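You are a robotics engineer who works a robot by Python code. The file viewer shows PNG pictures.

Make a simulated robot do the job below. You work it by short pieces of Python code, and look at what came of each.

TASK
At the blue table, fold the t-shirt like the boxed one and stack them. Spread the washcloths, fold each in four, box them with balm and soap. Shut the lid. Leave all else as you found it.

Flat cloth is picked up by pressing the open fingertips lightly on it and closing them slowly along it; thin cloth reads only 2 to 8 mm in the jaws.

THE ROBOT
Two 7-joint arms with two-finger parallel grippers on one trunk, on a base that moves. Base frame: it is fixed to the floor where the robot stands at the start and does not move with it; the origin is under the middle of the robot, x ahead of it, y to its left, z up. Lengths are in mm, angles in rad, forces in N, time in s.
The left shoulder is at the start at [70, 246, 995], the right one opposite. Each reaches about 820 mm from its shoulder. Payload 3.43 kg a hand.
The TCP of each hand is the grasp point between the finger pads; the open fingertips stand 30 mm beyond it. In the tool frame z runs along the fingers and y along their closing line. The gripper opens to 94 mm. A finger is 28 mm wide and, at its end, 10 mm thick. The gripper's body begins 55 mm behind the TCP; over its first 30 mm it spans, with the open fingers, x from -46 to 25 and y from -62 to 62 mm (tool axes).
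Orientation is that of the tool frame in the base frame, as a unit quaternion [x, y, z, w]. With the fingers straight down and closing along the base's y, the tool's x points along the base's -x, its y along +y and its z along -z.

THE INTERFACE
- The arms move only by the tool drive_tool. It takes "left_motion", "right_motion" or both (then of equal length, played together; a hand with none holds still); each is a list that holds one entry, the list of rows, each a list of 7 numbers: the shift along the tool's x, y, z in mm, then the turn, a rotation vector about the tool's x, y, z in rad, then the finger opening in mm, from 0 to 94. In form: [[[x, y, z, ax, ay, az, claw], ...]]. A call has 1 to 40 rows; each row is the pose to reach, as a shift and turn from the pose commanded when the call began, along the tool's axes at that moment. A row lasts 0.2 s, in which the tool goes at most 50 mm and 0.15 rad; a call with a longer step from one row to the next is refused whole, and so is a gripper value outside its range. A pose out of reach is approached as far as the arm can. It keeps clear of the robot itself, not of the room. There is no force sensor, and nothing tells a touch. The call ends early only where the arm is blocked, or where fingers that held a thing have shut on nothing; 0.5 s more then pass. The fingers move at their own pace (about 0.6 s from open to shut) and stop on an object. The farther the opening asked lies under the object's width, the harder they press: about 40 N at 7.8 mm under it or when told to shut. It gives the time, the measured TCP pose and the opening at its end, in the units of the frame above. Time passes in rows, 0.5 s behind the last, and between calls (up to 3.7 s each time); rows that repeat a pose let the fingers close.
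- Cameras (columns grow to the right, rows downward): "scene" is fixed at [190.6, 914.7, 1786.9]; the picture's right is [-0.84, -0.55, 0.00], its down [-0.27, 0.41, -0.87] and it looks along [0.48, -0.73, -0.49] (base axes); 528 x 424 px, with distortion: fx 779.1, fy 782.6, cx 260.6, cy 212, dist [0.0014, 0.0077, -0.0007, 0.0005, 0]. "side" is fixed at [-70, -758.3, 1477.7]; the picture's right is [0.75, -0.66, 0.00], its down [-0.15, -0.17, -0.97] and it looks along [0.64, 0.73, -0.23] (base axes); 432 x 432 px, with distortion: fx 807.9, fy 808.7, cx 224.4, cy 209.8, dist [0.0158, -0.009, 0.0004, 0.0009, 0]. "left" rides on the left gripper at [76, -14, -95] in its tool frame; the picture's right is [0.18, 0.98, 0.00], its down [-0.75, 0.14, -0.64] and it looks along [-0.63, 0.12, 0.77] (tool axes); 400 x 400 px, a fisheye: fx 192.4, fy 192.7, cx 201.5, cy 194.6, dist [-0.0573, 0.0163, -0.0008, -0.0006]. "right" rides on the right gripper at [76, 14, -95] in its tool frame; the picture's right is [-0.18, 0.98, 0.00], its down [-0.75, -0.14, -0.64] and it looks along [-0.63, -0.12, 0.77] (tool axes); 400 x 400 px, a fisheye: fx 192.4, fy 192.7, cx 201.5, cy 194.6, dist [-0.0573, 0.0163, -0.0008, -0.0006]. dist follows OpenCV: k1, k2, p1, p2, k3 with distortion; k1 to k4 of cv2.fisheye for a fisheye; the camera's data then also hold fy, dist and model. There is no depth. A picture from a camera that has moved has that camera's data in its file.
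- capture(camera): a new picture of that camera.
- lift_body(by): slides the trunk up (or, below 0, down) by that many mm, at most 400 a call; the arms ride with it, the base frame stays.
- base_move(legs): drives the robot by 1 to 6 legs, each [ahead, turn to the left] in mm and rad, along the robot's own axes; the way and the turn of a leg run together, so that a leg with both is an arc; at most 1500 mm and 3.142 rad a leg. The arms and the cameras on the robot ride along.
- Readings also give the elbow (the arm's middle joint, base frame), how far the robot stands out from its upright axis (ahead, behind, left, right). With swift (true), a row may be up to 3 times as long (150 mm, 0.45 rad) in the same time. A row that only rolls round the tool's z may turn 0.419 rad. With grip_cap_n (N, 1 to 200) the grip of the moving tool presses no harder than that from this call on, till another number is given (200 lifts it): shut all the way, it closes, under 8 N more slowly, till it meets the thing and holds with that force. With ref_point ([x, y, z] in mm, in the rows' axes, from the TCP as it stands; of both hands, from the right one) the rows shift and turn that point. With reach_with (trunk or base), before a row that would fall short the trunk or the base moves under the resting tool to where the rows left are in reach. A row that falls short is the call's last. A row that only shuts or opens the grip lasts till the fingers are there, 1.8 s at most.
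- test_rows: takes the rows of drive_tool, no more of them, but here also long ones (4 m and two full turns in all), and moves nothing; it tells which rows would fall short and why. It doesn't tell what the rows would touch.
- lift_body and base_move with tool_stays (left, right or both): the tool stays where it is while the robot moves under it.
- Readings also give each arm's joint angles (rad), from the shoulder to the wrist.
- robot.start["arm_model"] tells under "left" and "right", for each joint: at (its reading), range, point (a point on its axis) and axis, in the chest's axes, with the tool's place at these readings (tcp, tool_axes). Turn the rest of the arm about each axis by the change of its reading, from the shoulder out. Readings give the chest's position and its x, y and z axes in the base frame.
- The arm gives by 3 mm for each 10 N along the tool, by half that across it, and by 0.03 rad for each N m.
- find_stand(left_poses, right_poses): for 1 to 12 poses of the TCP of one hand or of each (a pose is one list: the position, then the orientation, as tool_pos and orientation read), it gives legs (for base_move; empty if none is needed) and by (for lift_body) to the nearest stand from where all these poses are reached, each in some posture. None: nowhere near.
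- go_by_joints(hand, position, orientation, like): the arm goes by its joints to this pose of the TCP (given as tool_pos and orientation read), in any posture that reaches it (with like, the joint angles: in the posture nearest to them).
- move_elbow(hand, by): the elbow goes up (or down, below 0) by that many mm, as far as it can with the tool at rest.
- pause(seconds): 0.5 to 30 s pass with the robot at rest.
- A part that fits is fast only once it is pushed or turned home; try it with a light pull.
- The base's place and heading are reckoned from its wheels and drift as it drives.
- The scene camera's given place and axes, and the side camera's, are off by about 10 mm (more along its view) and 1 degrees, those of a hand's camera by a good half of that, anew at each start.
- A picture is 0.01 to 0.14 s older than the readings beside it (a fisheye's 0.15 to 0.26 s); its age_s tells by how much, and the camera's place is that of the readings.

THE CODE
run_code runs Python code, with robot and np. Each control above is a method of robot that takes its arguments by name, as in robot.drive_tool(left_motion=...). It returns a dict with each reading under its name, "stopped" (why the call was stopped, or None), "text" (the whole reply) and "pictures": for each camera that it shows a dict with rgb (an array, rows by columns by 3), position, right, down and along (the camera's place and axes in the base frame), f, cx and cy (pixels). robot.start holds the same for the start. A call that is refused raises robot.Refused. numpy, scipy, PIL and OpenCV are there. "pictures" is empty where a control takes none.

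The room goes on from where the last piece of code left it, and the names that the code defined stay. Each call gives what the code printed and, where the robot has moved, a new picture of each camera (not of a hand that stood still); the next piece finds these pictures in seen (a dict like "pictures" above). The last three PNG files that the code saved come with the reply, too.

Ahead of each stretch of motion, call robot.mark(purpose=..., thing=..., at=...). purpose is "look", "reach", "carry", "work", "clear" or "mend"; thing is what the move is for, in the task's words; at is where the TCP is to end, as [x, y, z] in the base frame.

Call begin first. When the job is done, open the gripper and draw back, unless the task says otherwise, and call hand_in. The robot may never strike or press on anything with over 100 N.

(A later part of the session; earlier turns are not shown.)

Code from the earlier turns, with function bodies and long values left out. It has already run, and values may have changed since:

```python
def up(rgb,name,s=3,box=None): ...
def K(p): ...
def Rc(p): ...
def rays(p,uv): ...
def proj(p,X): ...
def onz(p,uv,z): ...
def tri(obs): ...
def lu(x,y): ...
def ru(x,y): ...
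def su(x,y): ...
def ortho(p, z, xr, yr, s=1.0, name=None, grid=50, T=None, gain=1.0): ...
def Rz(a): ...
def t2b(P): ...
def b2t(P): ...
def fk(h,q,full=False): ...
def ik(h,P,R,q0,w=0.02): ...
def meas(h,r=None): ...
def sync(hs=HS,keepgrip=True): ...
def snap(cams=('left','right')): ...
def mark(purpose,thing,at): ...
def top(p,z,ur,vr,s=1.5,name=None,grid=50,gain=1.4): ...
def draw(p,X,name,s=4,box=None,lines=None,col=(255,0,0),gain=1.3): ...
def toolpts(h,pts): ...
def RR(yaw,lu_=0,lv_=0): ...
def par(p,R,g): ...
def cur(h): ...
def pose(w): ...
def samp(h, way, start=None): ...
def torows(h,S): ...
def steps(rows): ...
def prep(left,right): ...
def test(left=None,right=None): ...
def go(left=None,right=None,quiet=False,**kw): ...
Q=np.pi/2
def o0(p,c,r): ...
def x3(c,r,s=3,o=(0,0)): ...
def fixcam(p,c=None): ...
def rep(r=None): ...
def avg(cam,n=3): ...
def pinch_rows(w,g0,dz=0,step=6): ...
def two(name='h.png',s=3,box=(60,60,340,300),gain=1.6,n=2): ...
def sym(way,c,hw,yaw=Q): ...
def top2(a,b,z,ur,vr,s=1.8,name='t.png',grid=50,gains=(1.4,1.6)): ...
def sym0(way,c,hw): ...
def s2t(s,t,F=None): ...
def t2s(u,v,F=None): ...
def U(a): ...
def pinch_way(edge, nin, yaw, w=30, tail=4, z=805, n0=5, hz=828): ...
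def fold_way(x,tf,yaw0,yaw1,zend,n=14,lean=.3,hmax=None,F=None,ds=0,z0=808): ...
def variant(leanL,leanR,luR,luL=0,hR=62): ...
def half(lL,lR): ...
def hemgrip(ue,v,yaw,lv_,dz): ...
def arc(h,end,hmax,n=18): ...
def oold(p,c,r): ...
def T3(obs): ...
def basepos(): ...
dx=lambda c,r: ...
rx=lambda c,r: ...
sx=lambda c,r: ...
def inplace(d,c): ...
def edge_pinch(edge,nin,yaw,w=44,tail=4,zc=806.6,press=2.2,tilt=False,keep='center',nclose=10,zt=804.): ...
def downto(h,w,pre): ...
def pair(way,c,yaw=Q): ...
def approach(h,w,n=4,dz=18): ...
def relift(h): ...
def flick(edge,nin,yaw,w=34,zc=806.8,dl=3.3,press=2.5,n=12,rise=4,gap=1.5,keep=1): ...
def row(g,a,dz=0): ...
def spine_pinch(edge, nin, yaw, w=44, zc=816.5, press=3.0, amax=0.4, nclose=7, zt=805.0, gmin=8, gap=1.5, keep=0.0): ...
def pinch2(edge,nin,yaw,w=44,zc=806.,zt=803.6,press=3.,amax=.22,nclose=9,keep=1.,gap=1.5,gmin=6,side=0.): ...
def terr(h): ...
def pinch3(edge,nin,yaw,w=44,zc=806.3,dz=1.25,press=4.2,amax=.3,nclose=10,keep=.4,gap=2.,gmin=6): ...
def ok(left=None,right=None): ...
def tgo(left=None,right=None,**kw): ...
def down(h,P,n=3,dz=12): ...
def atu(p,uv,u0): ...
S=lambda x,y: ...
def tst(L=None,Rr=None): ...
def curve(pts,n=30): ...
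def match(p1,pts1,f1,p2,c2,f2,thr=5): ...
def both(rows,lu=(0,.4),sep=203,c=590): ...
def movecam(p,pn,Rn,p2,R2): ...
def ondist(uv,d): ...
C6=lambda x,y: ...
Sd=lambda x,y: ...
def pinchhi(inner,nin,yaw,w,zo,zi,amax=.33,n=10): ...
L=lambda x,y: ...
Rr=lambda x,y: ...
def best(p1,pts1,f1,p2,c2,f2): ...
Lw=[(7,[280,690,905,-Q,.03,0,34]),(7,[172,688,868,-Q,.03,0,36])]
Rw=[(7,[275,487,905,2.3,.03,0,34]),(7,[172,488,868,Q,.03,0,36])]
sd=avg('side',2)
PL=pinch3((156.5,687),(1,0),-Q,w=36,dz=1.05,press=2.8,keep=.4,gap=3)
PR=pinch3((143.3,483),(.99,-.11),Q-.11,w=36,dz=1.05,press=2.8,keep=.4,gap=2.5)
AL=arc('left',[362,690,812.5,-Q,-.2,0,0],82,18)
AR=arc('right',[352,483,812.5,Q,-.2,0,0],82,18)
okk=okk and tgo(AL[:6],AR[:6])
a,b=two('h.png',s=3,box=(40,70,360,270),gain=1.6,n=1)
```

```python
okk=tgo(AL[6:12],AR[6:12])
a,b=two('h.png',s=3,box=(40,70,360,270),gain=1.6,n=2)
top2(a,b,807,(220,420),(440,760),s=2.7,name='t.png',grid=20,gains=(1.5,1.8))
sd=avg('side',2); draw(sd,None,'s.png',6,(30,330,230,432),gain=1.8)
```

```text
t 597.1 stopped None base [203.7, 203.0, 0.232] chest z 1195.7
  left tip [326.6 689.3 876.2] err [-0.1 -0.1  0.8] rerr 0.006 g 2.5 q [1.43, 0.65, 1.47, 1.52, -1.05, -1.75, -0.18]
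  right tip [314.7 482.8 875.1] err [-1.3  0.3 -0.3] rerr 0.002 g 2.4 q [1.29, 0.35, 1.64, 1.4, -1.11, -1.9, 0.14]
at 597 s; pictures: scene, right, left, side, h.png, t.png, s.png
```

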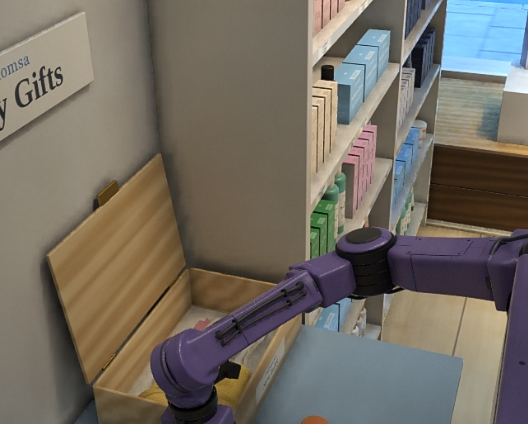

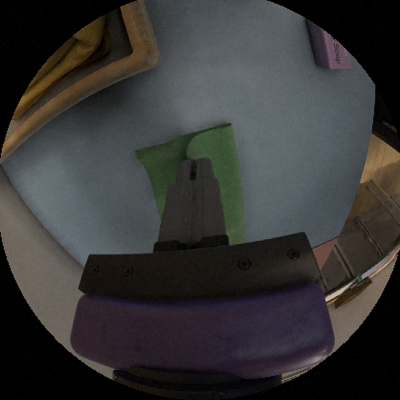

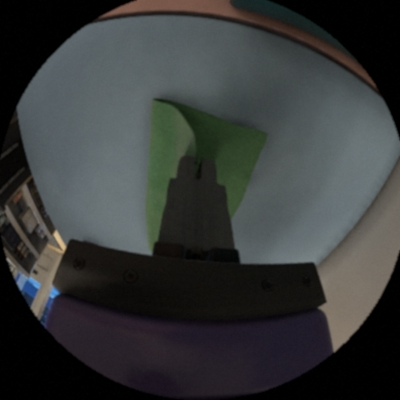

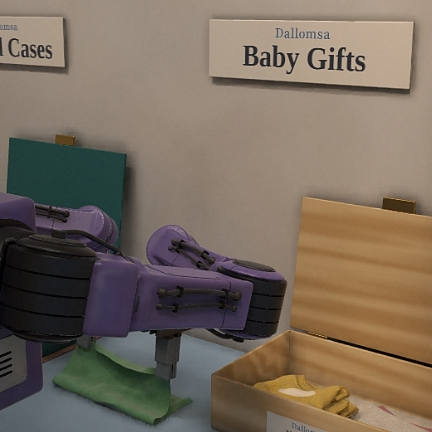

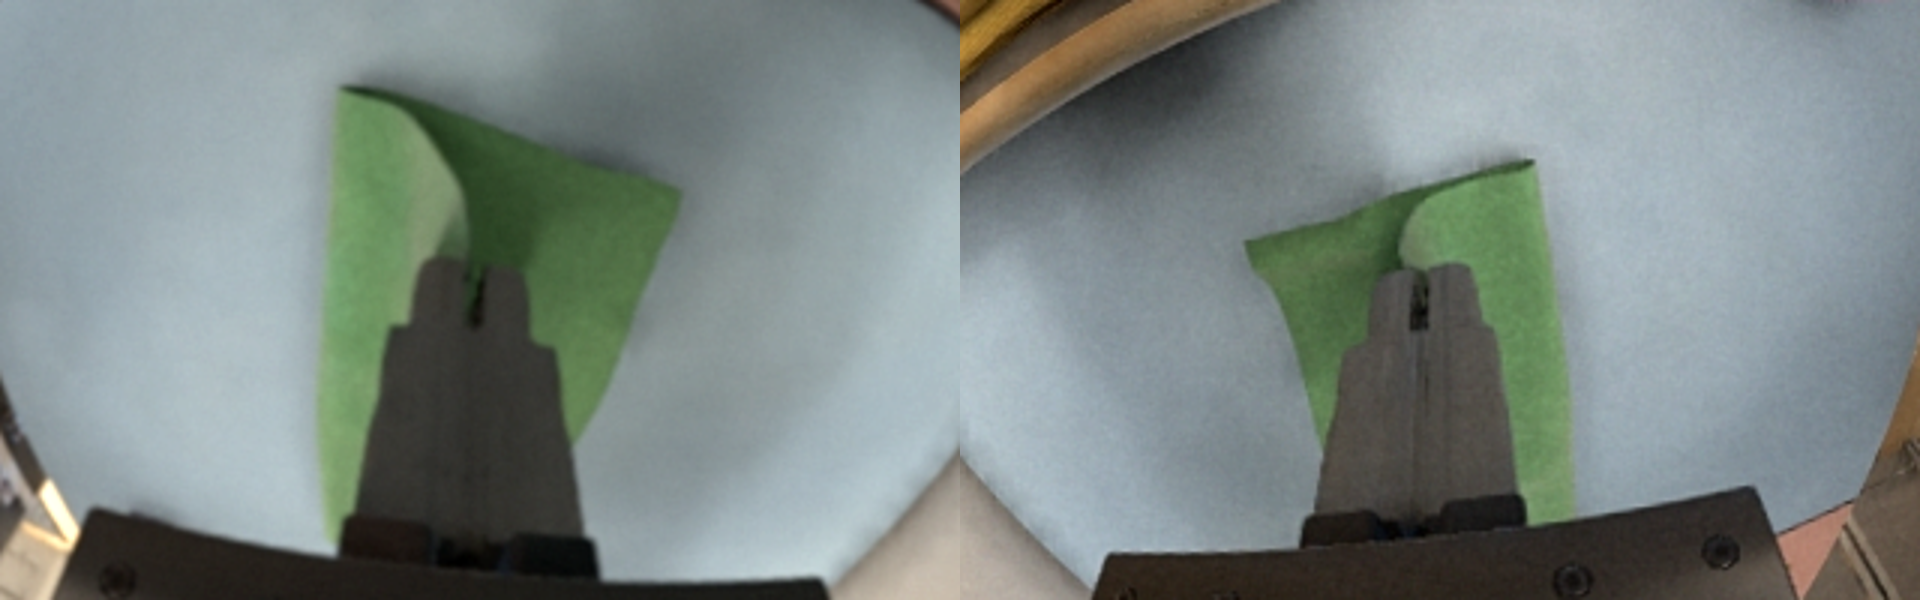

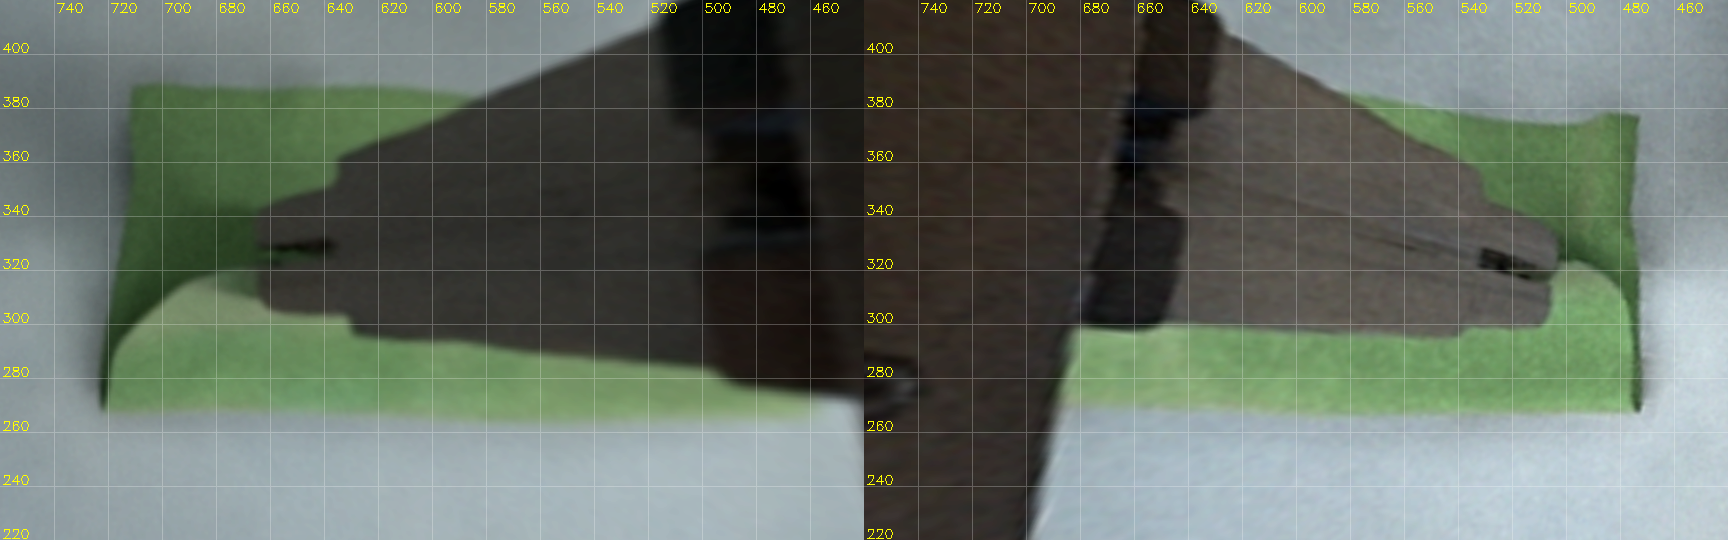

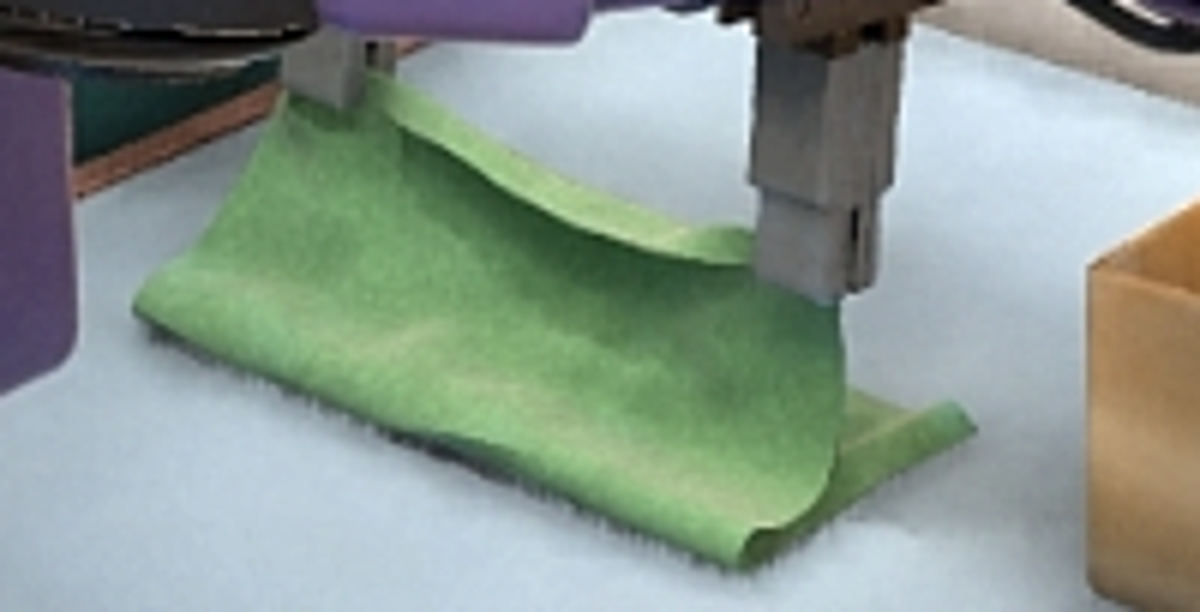

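```python
okk=tgo([(4,[345,698,848,-Q,-.28,0,0])],[(4,[334,485,848,Q,-.28,0,0])])
a,b=two('h.png',s=3,box=(40,70,360,270),gain=1.6,n=2)
sd=avg('side',2); draw(sd,None,'s.png',6,(30,330,230,432),gain=1.8)
```

```text
t 598.4 stopped None base [203.7, 203.0, 0.232] chest z 1195.7
  left tip [345.3 697.7 848.4] err [ 0.1 -0.2  0.5] rerr 0.007 g 2.5 q [1.38, 0.5, 1.45, 1.19, -0.89, -1.85, -0.32]
  right tip [333.  485.2 847.9] err [-0.9  0.3 -0.1] rerr 0.003 g 2.4 q [1.26, 0.19, 1.64, 1.04, -0.98, -1.97, -0.06]
at 598 s; pictures: scene, right, left, side, h.png, s.png
```

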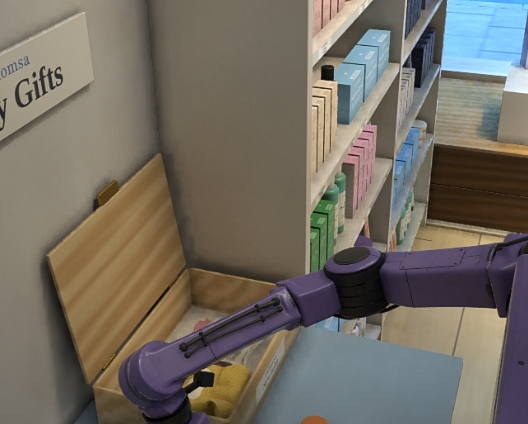

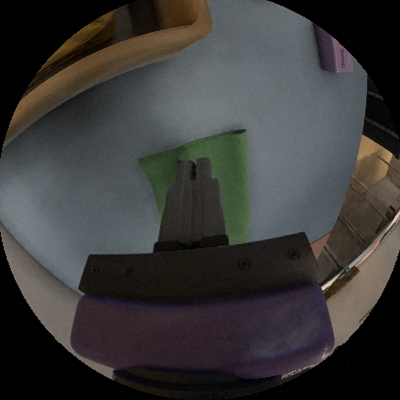

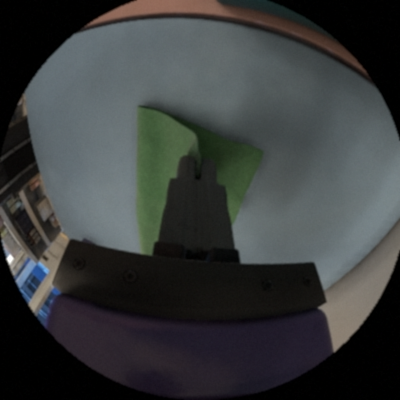

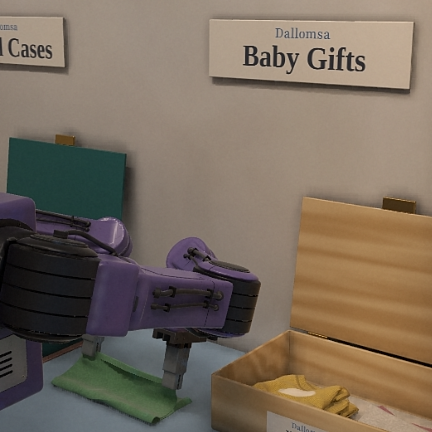

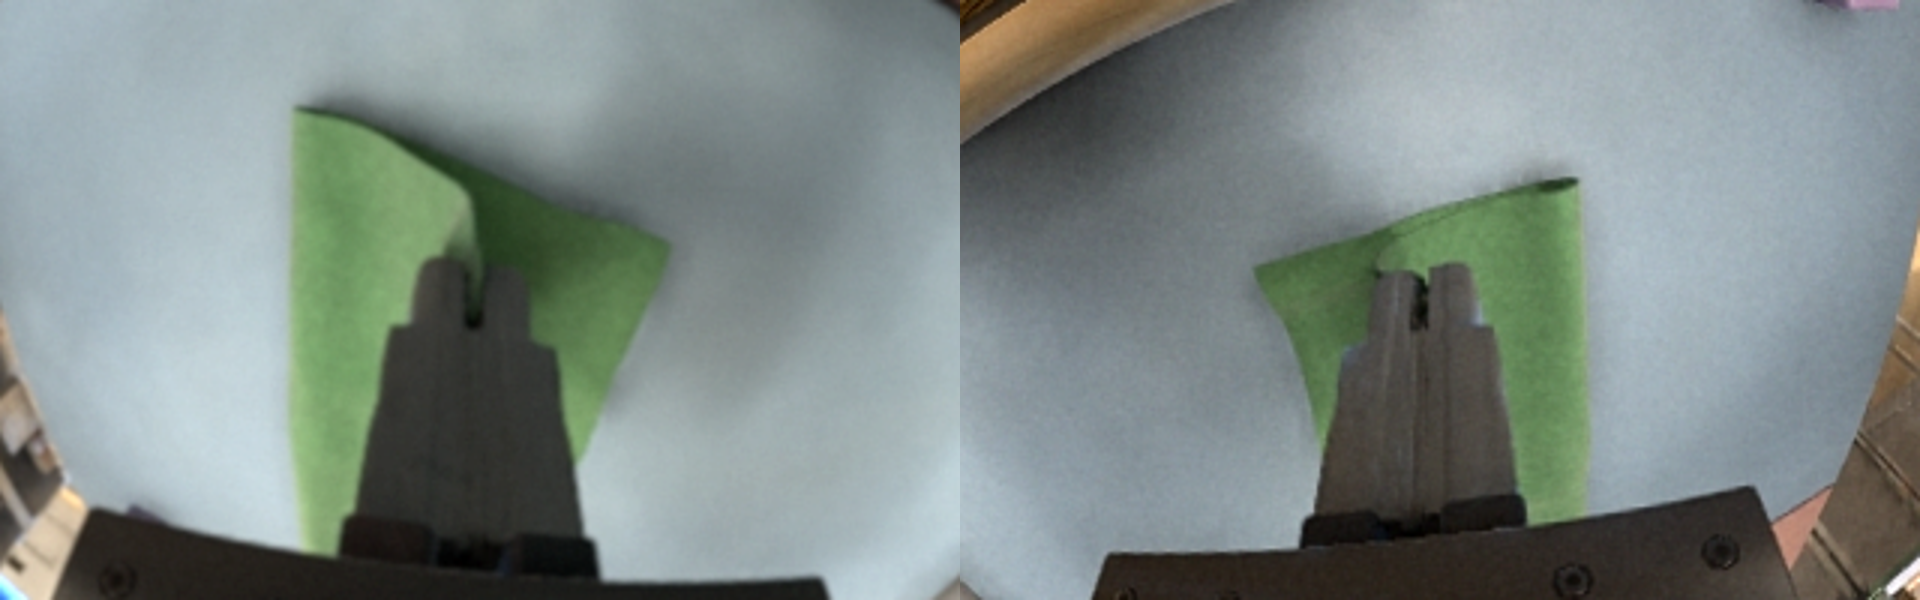

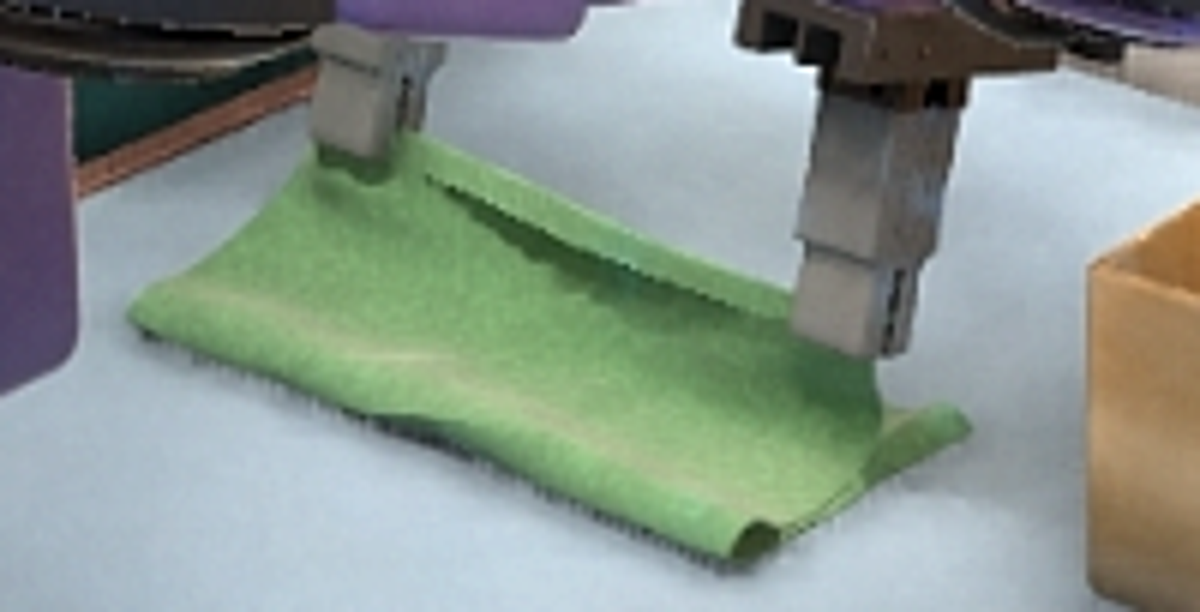

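```python
okk=tgo([(4,[349,695,840,-Q,-.28,-.27,0])],[(4,[338,488,840,Q,-.28,.27,0])])
sd=avg('side',2); draw(sd,None,'s.png',6,(30,330,230,432),gain=1.8)
a,b=two('h.png',s=3,box=(40,70,360,270),gain=1.6,n=2)
```

```text
t 599.8 stopped None base [203.7, 203.0, 0.232] chest z 1195.7
  left tip [349.4 695.2 840.4] err [0.3 0.2 0.5] rerr 0.006 g 2.5 q [1.28, 0.59, 1.58, 1.16, -0.83, -1.72, -0.54]
  right tip [336.9 487.5 839.6] err [-1.1 -0.5 -0.4] rerr 0.001 g 2.4 q [1.15, 0.32, 1.78, 1.13, -1.02, -1.77, -0.26]
at 600 s; pictures: scene, right, left, side, s.png, h.png
```

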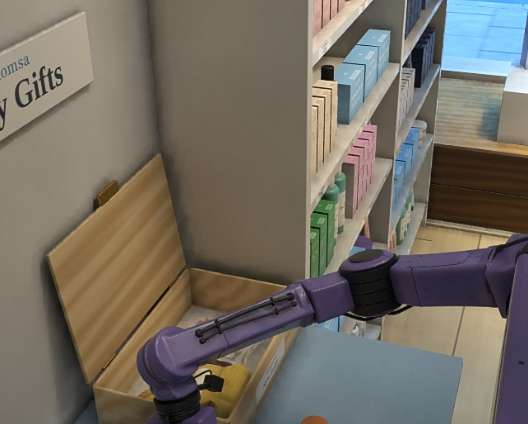

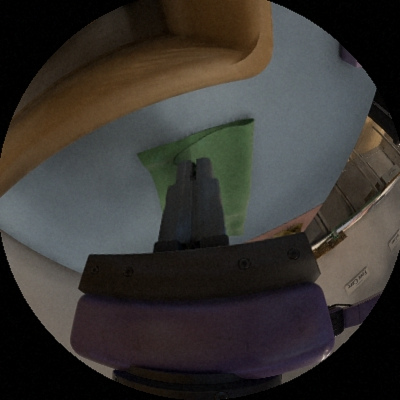

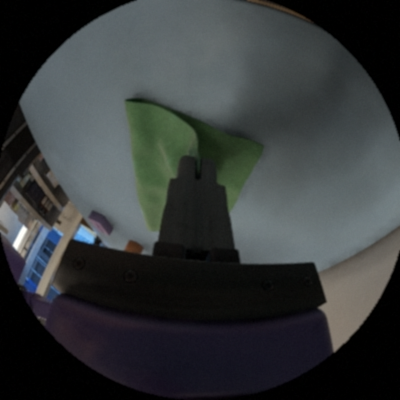

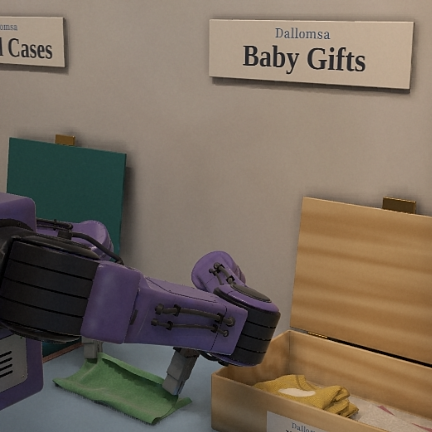

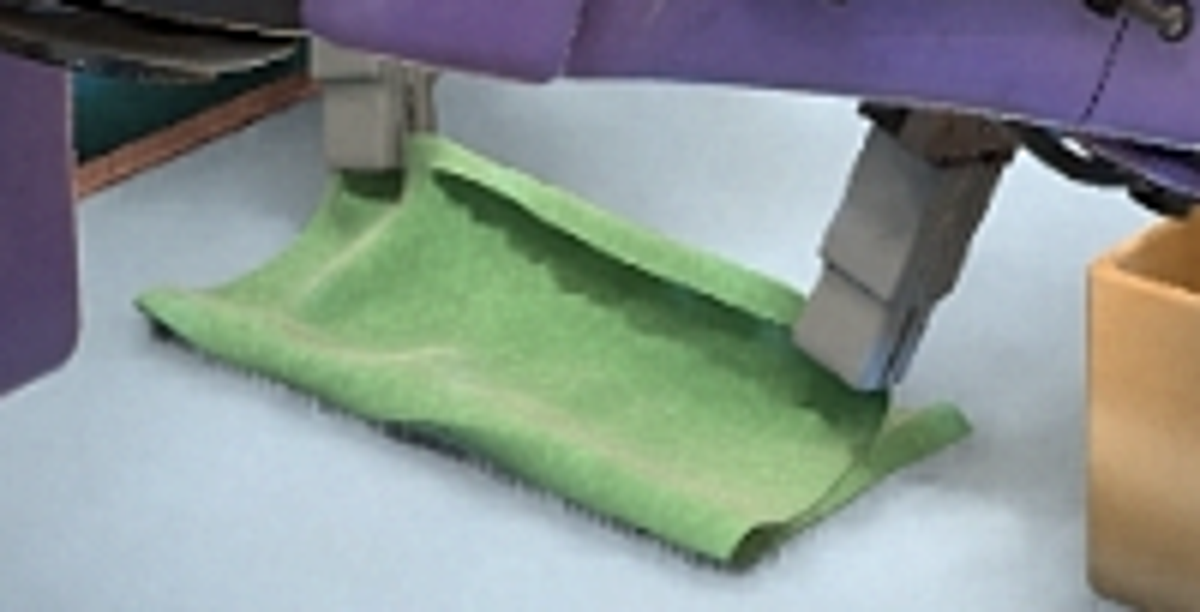

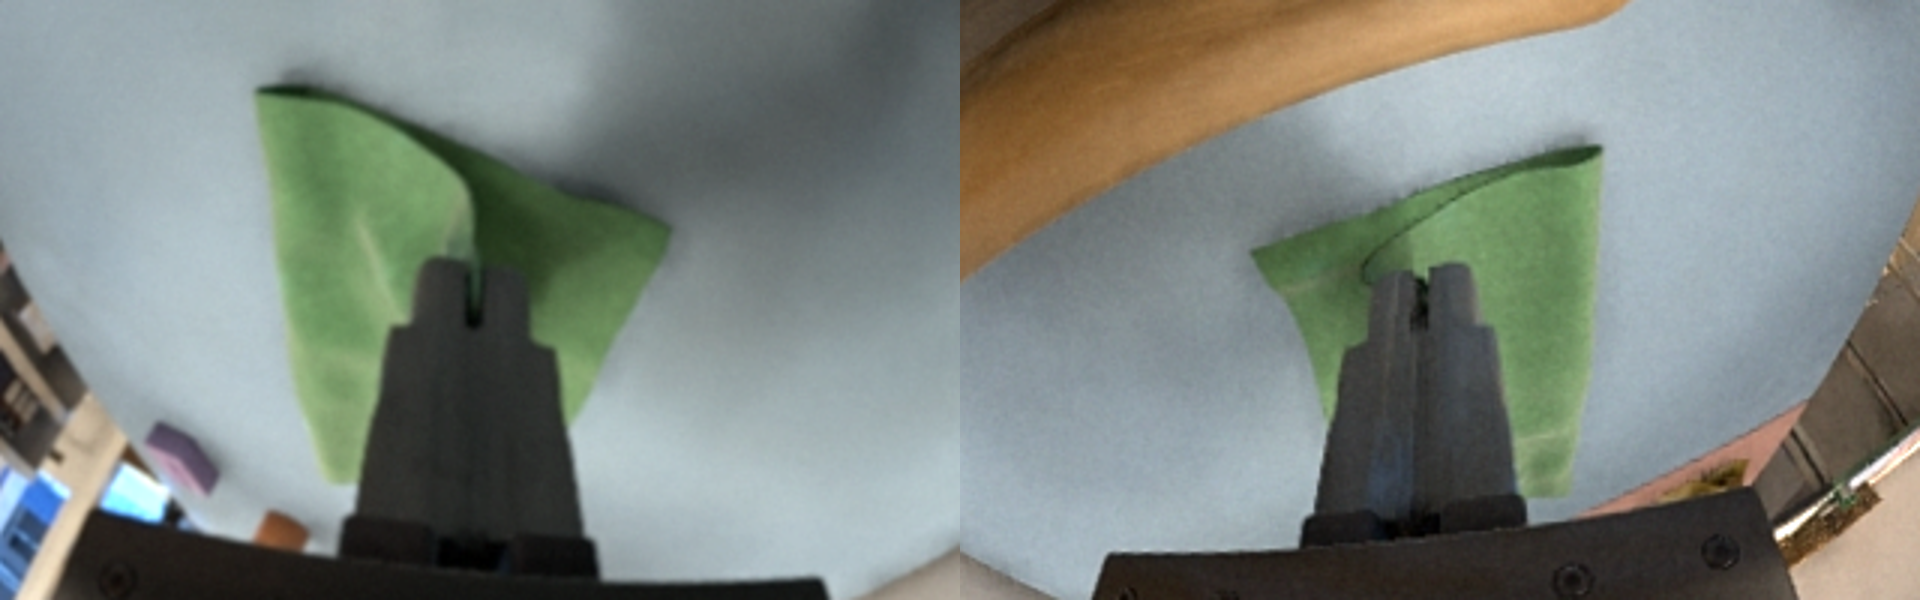

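```python
okk=tgo([(3,[350,699,838,-Q,-.28,-.27,0])],[(3,[339,484,838,Q,-.28,.27,0])])
sd=avg('side',3); draw(sd,None,'s.png',8,(45,335,200,432),gain=1.8)
a,b=two('h.png',s=3,box=(40,70,360,270),gain=1.6,n=2)
```

```text
t 600.9 stopped None base [203.7, 203.0, 0.232] chest z 1195.8
  left tip [350.1 696.6 839.2] err [ 0.1 -2.4  1.2] rerr 0.002 g 2.5 q [1.28, 0.58, 1.58, 1.15, -0.82, -1.73, -0.55]
  right tip [337.8 484.1 837.6] err [-1.2  0.1 -0.4] rerr 0.001 g 2.4 q [1.13, 0.32, 1.81, 1.12, -1.03, -1.79, -0.26]
at 601 s; pictures: scene, right, side, s.png, h.png
```

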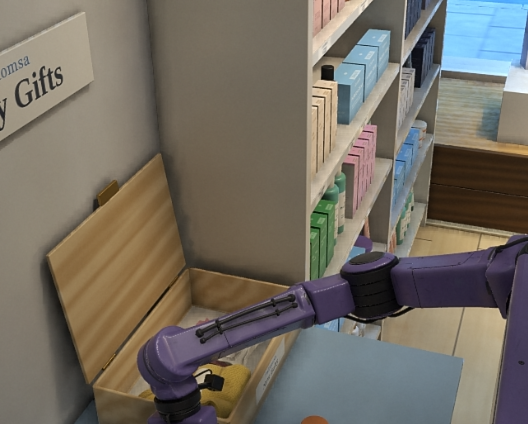

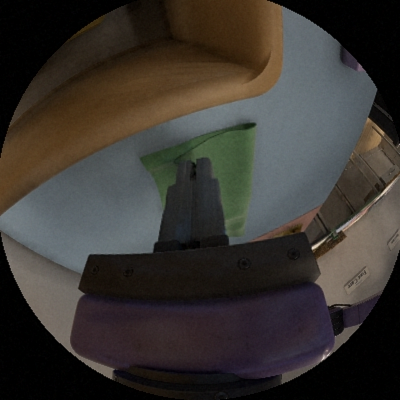

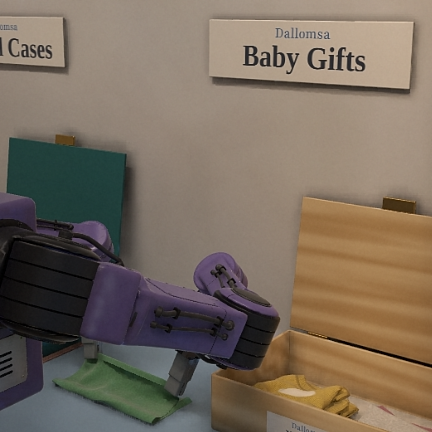

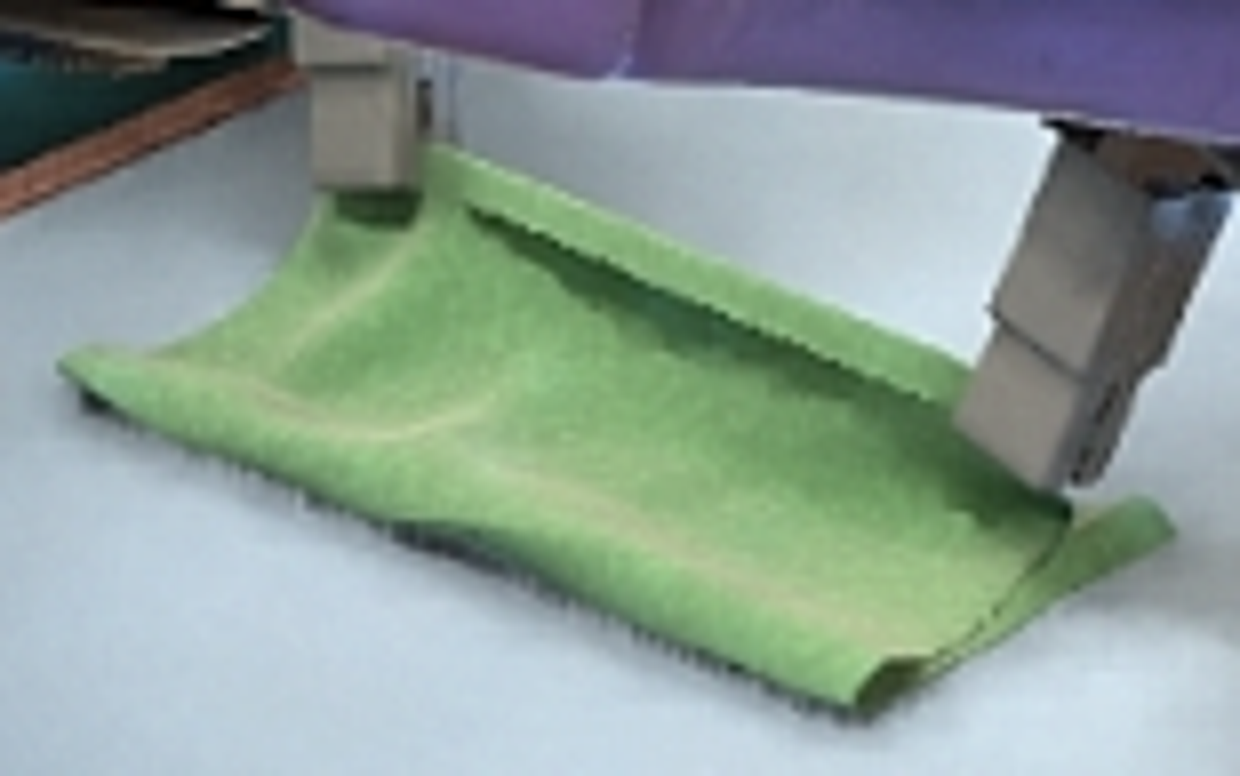

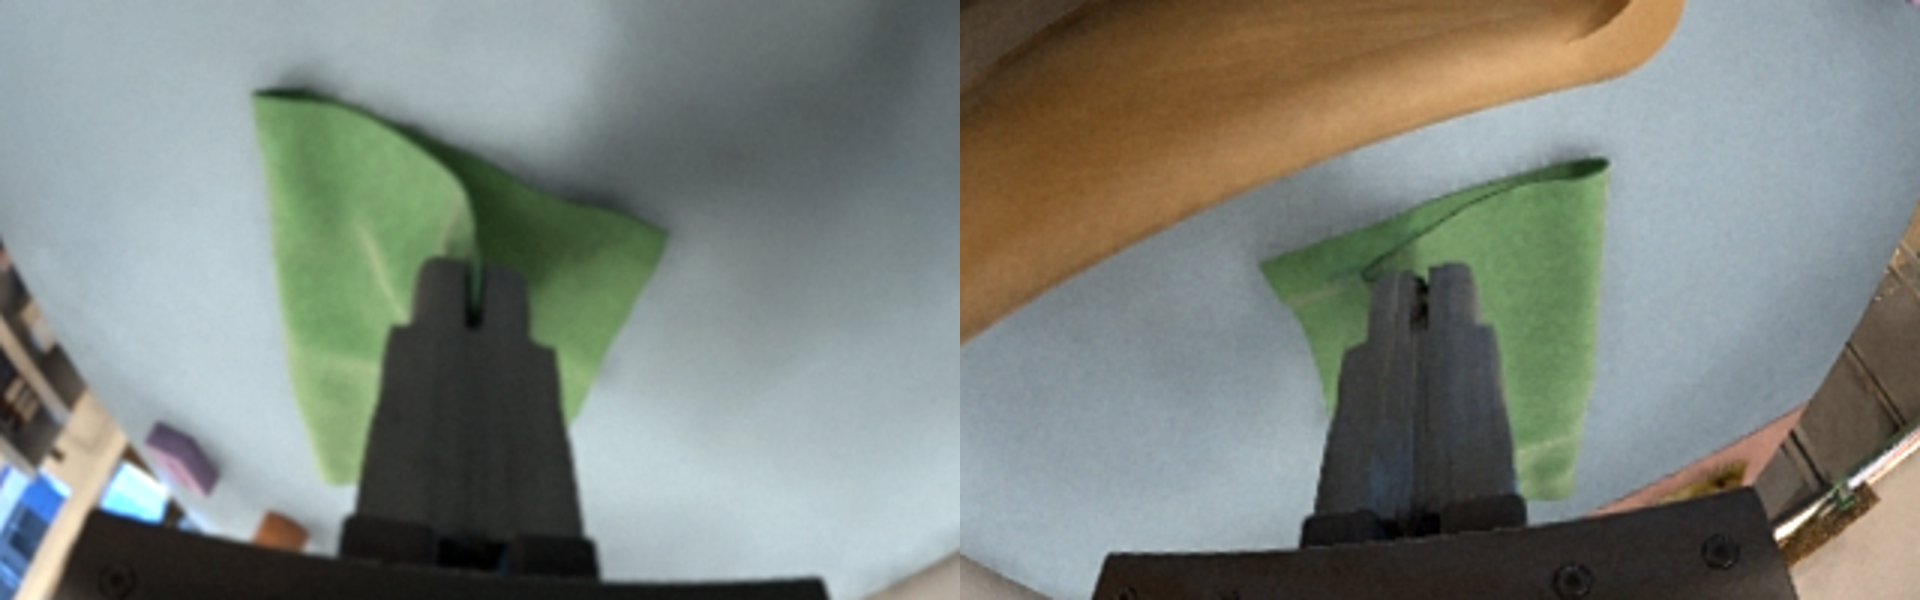

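```python
Lw=[(4,[356,697,822,-Q,-.26,0,0]),(2,[358,697,812.5,-Q,-.25,0,0]),(2,[360,697,812,-Q,-.22,0,15]),(1,[363,697,811.5,-Q,-.18,0,15]),(4,[402,696,811,-Q,-.1,0,16]),(3,[396,700,862,-Q,0,0,26])]
Rw=[(4,[344,486,824,Q,-.26,0,0]),(2,[346,486,813.5,Q,-.25,0,0]),(2,[348,486,812.5,Q,-.22,0,15]),(1,[351,486,812,Q,-.18,0,15]),(4,[390,488,811.5,Q,-.1,0,16]),(3,[380,490,862,Q,0,0,26])]
okk=tgo(Lw,Rw)
sd=avg('side',3); draw(sd,None,'s.png',8,(45,335,200,432),gain=1.8)
a,b=two('h.png',s=3,box=(40,70,360,270),gain=1.6,n=3)
top2(a,b,809,(240,420),(440,760),s=2.7,name='t.png',grid=20,gains=(1.5,1.8))
```

```text
t 604.7 stopped None base [203.7, 203.0, 0.232] chest z 1195.9
  left tip [396.5 699.3 862.4] err [ 0.4 -0.7  0.4] rerr 0.004 g 26.4 q [1.4, 0.55, 1.48, 1.27, -1.17, -1.62, -0.37]
  right tip [379.1 489.9 861.3] err [-0.8 -0.2 -0.7] rerr 0.004 g 26.4 q [1.28, 0.23, 1.67, 1.16, -1.29, -1.78, -0.08]
at 605 s; pictures: scene, right, left, side, s.png, h.png, t.png
```

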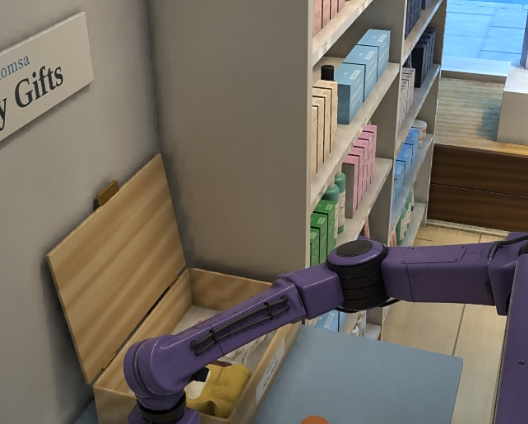

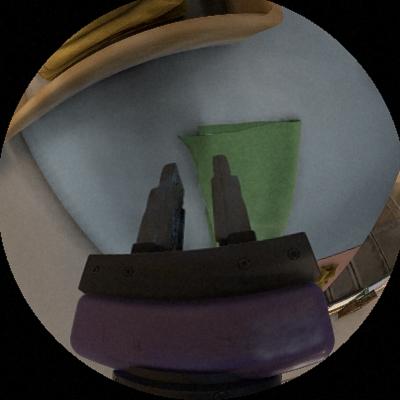

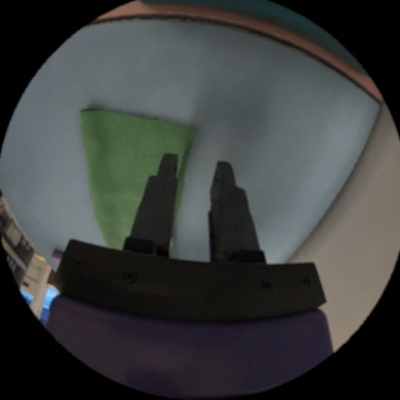

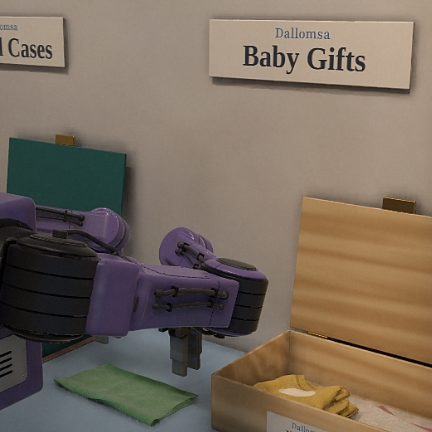

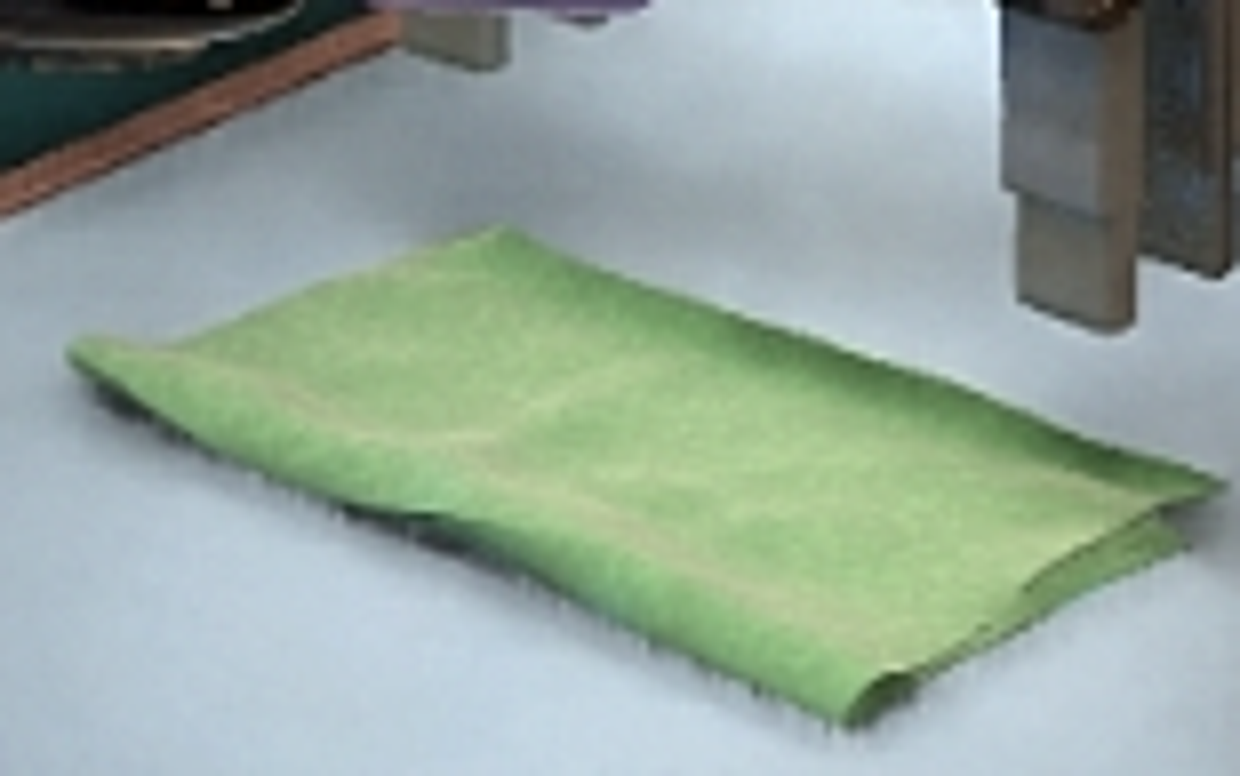

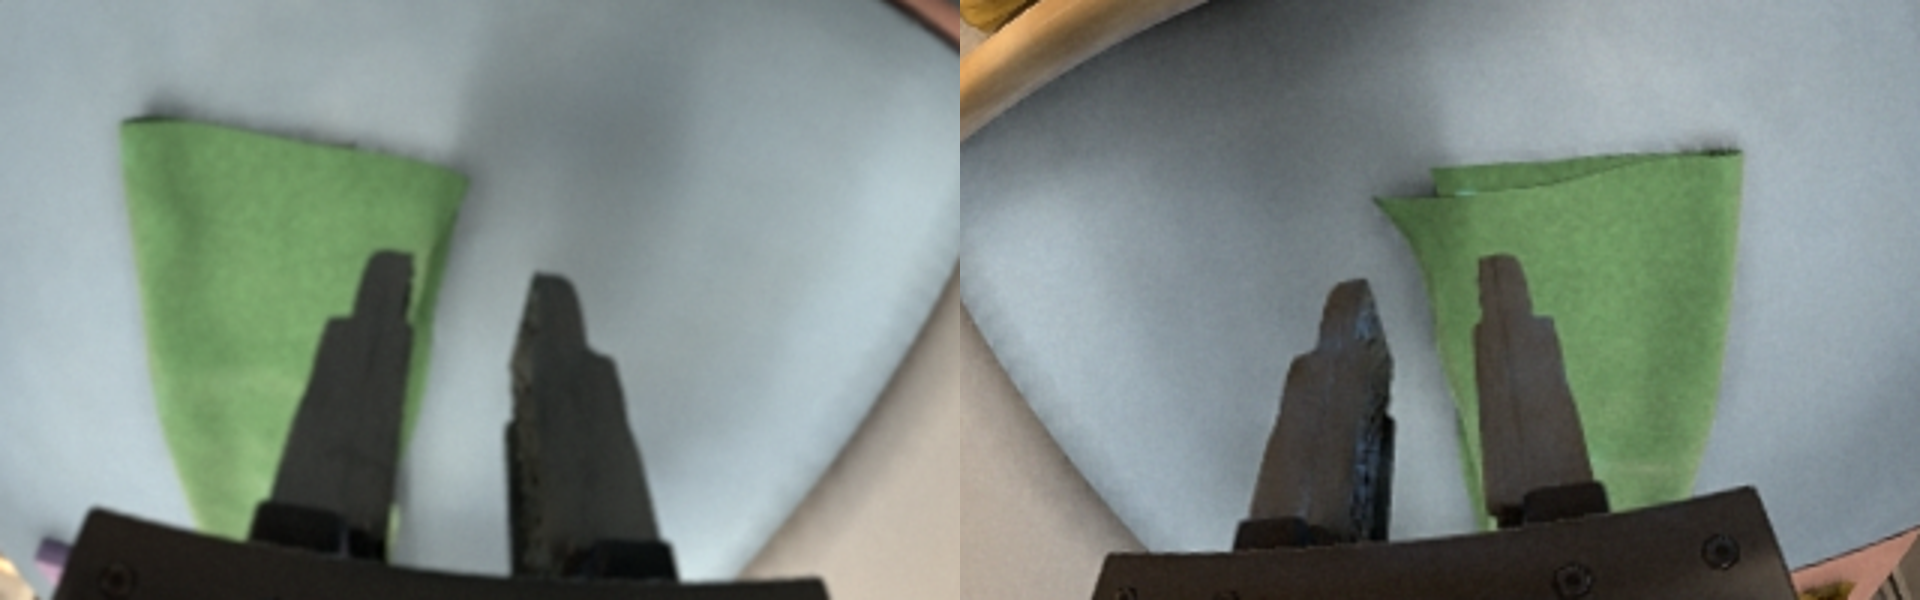

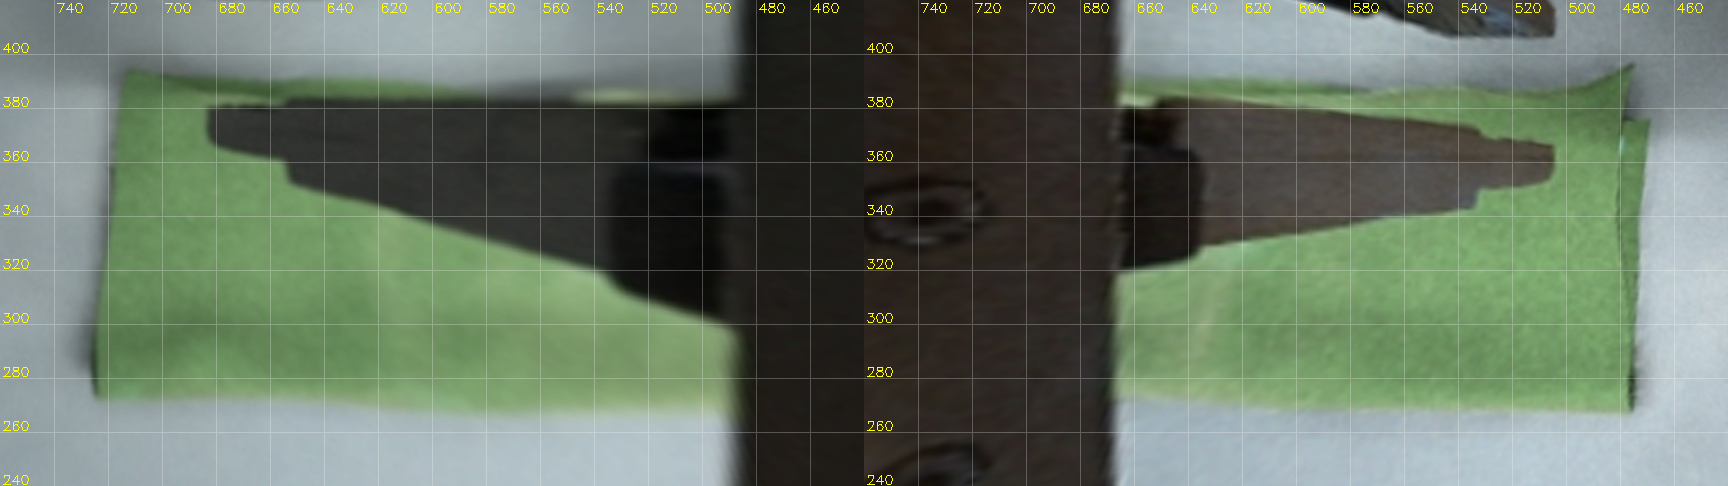

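```python
PL=pinch3((333,719),(-.09,-1),-.09,w=38,zc=807.6,dz=2.6,press=2.8,keep=.6,gap=3)
h0=PL[0].copy(); h0[2]=848
mark('reach','green washcloth',PL[0][:3])
Lw=[(7,[365,702,880,-.85,0,0,36]),(8,h0)]
Rw=[(4,[315,475,915,1.25,0,0,30]),(6,[250,400,935,.55,0,0,40]),(5,[235,345,920,.1,0,0,48])]
okk=tgo(Lw,Rw)
a,b=two('h.png',s=3,box=(40,50,360,270),gain=1.6,n=3)
top(a,808,(240,420),(620,760),5,'t.png',10,1.6)
```

```text
t 608.0 stopped None base [203.7, 203.0, 0.232] chest z 1196.5
  left tip [331.4 702.6 848.2] err [-0.2 -0.3  0.2] rerr 0.005 g 38.4 q [1.49, 0.73, 1.3, 1.6, -1.19, -1.43, 1.18]
  right tip [234.4 345.  920.1] err [-0.6 -0.   0.1] rerr 0.004 g 47.4 q [1.52, 0.96, 1.44, 2.1, -1.16, -1.73, 1.59]
at 608 s; pictures: scene, right, left, side, h.png, t.png
```

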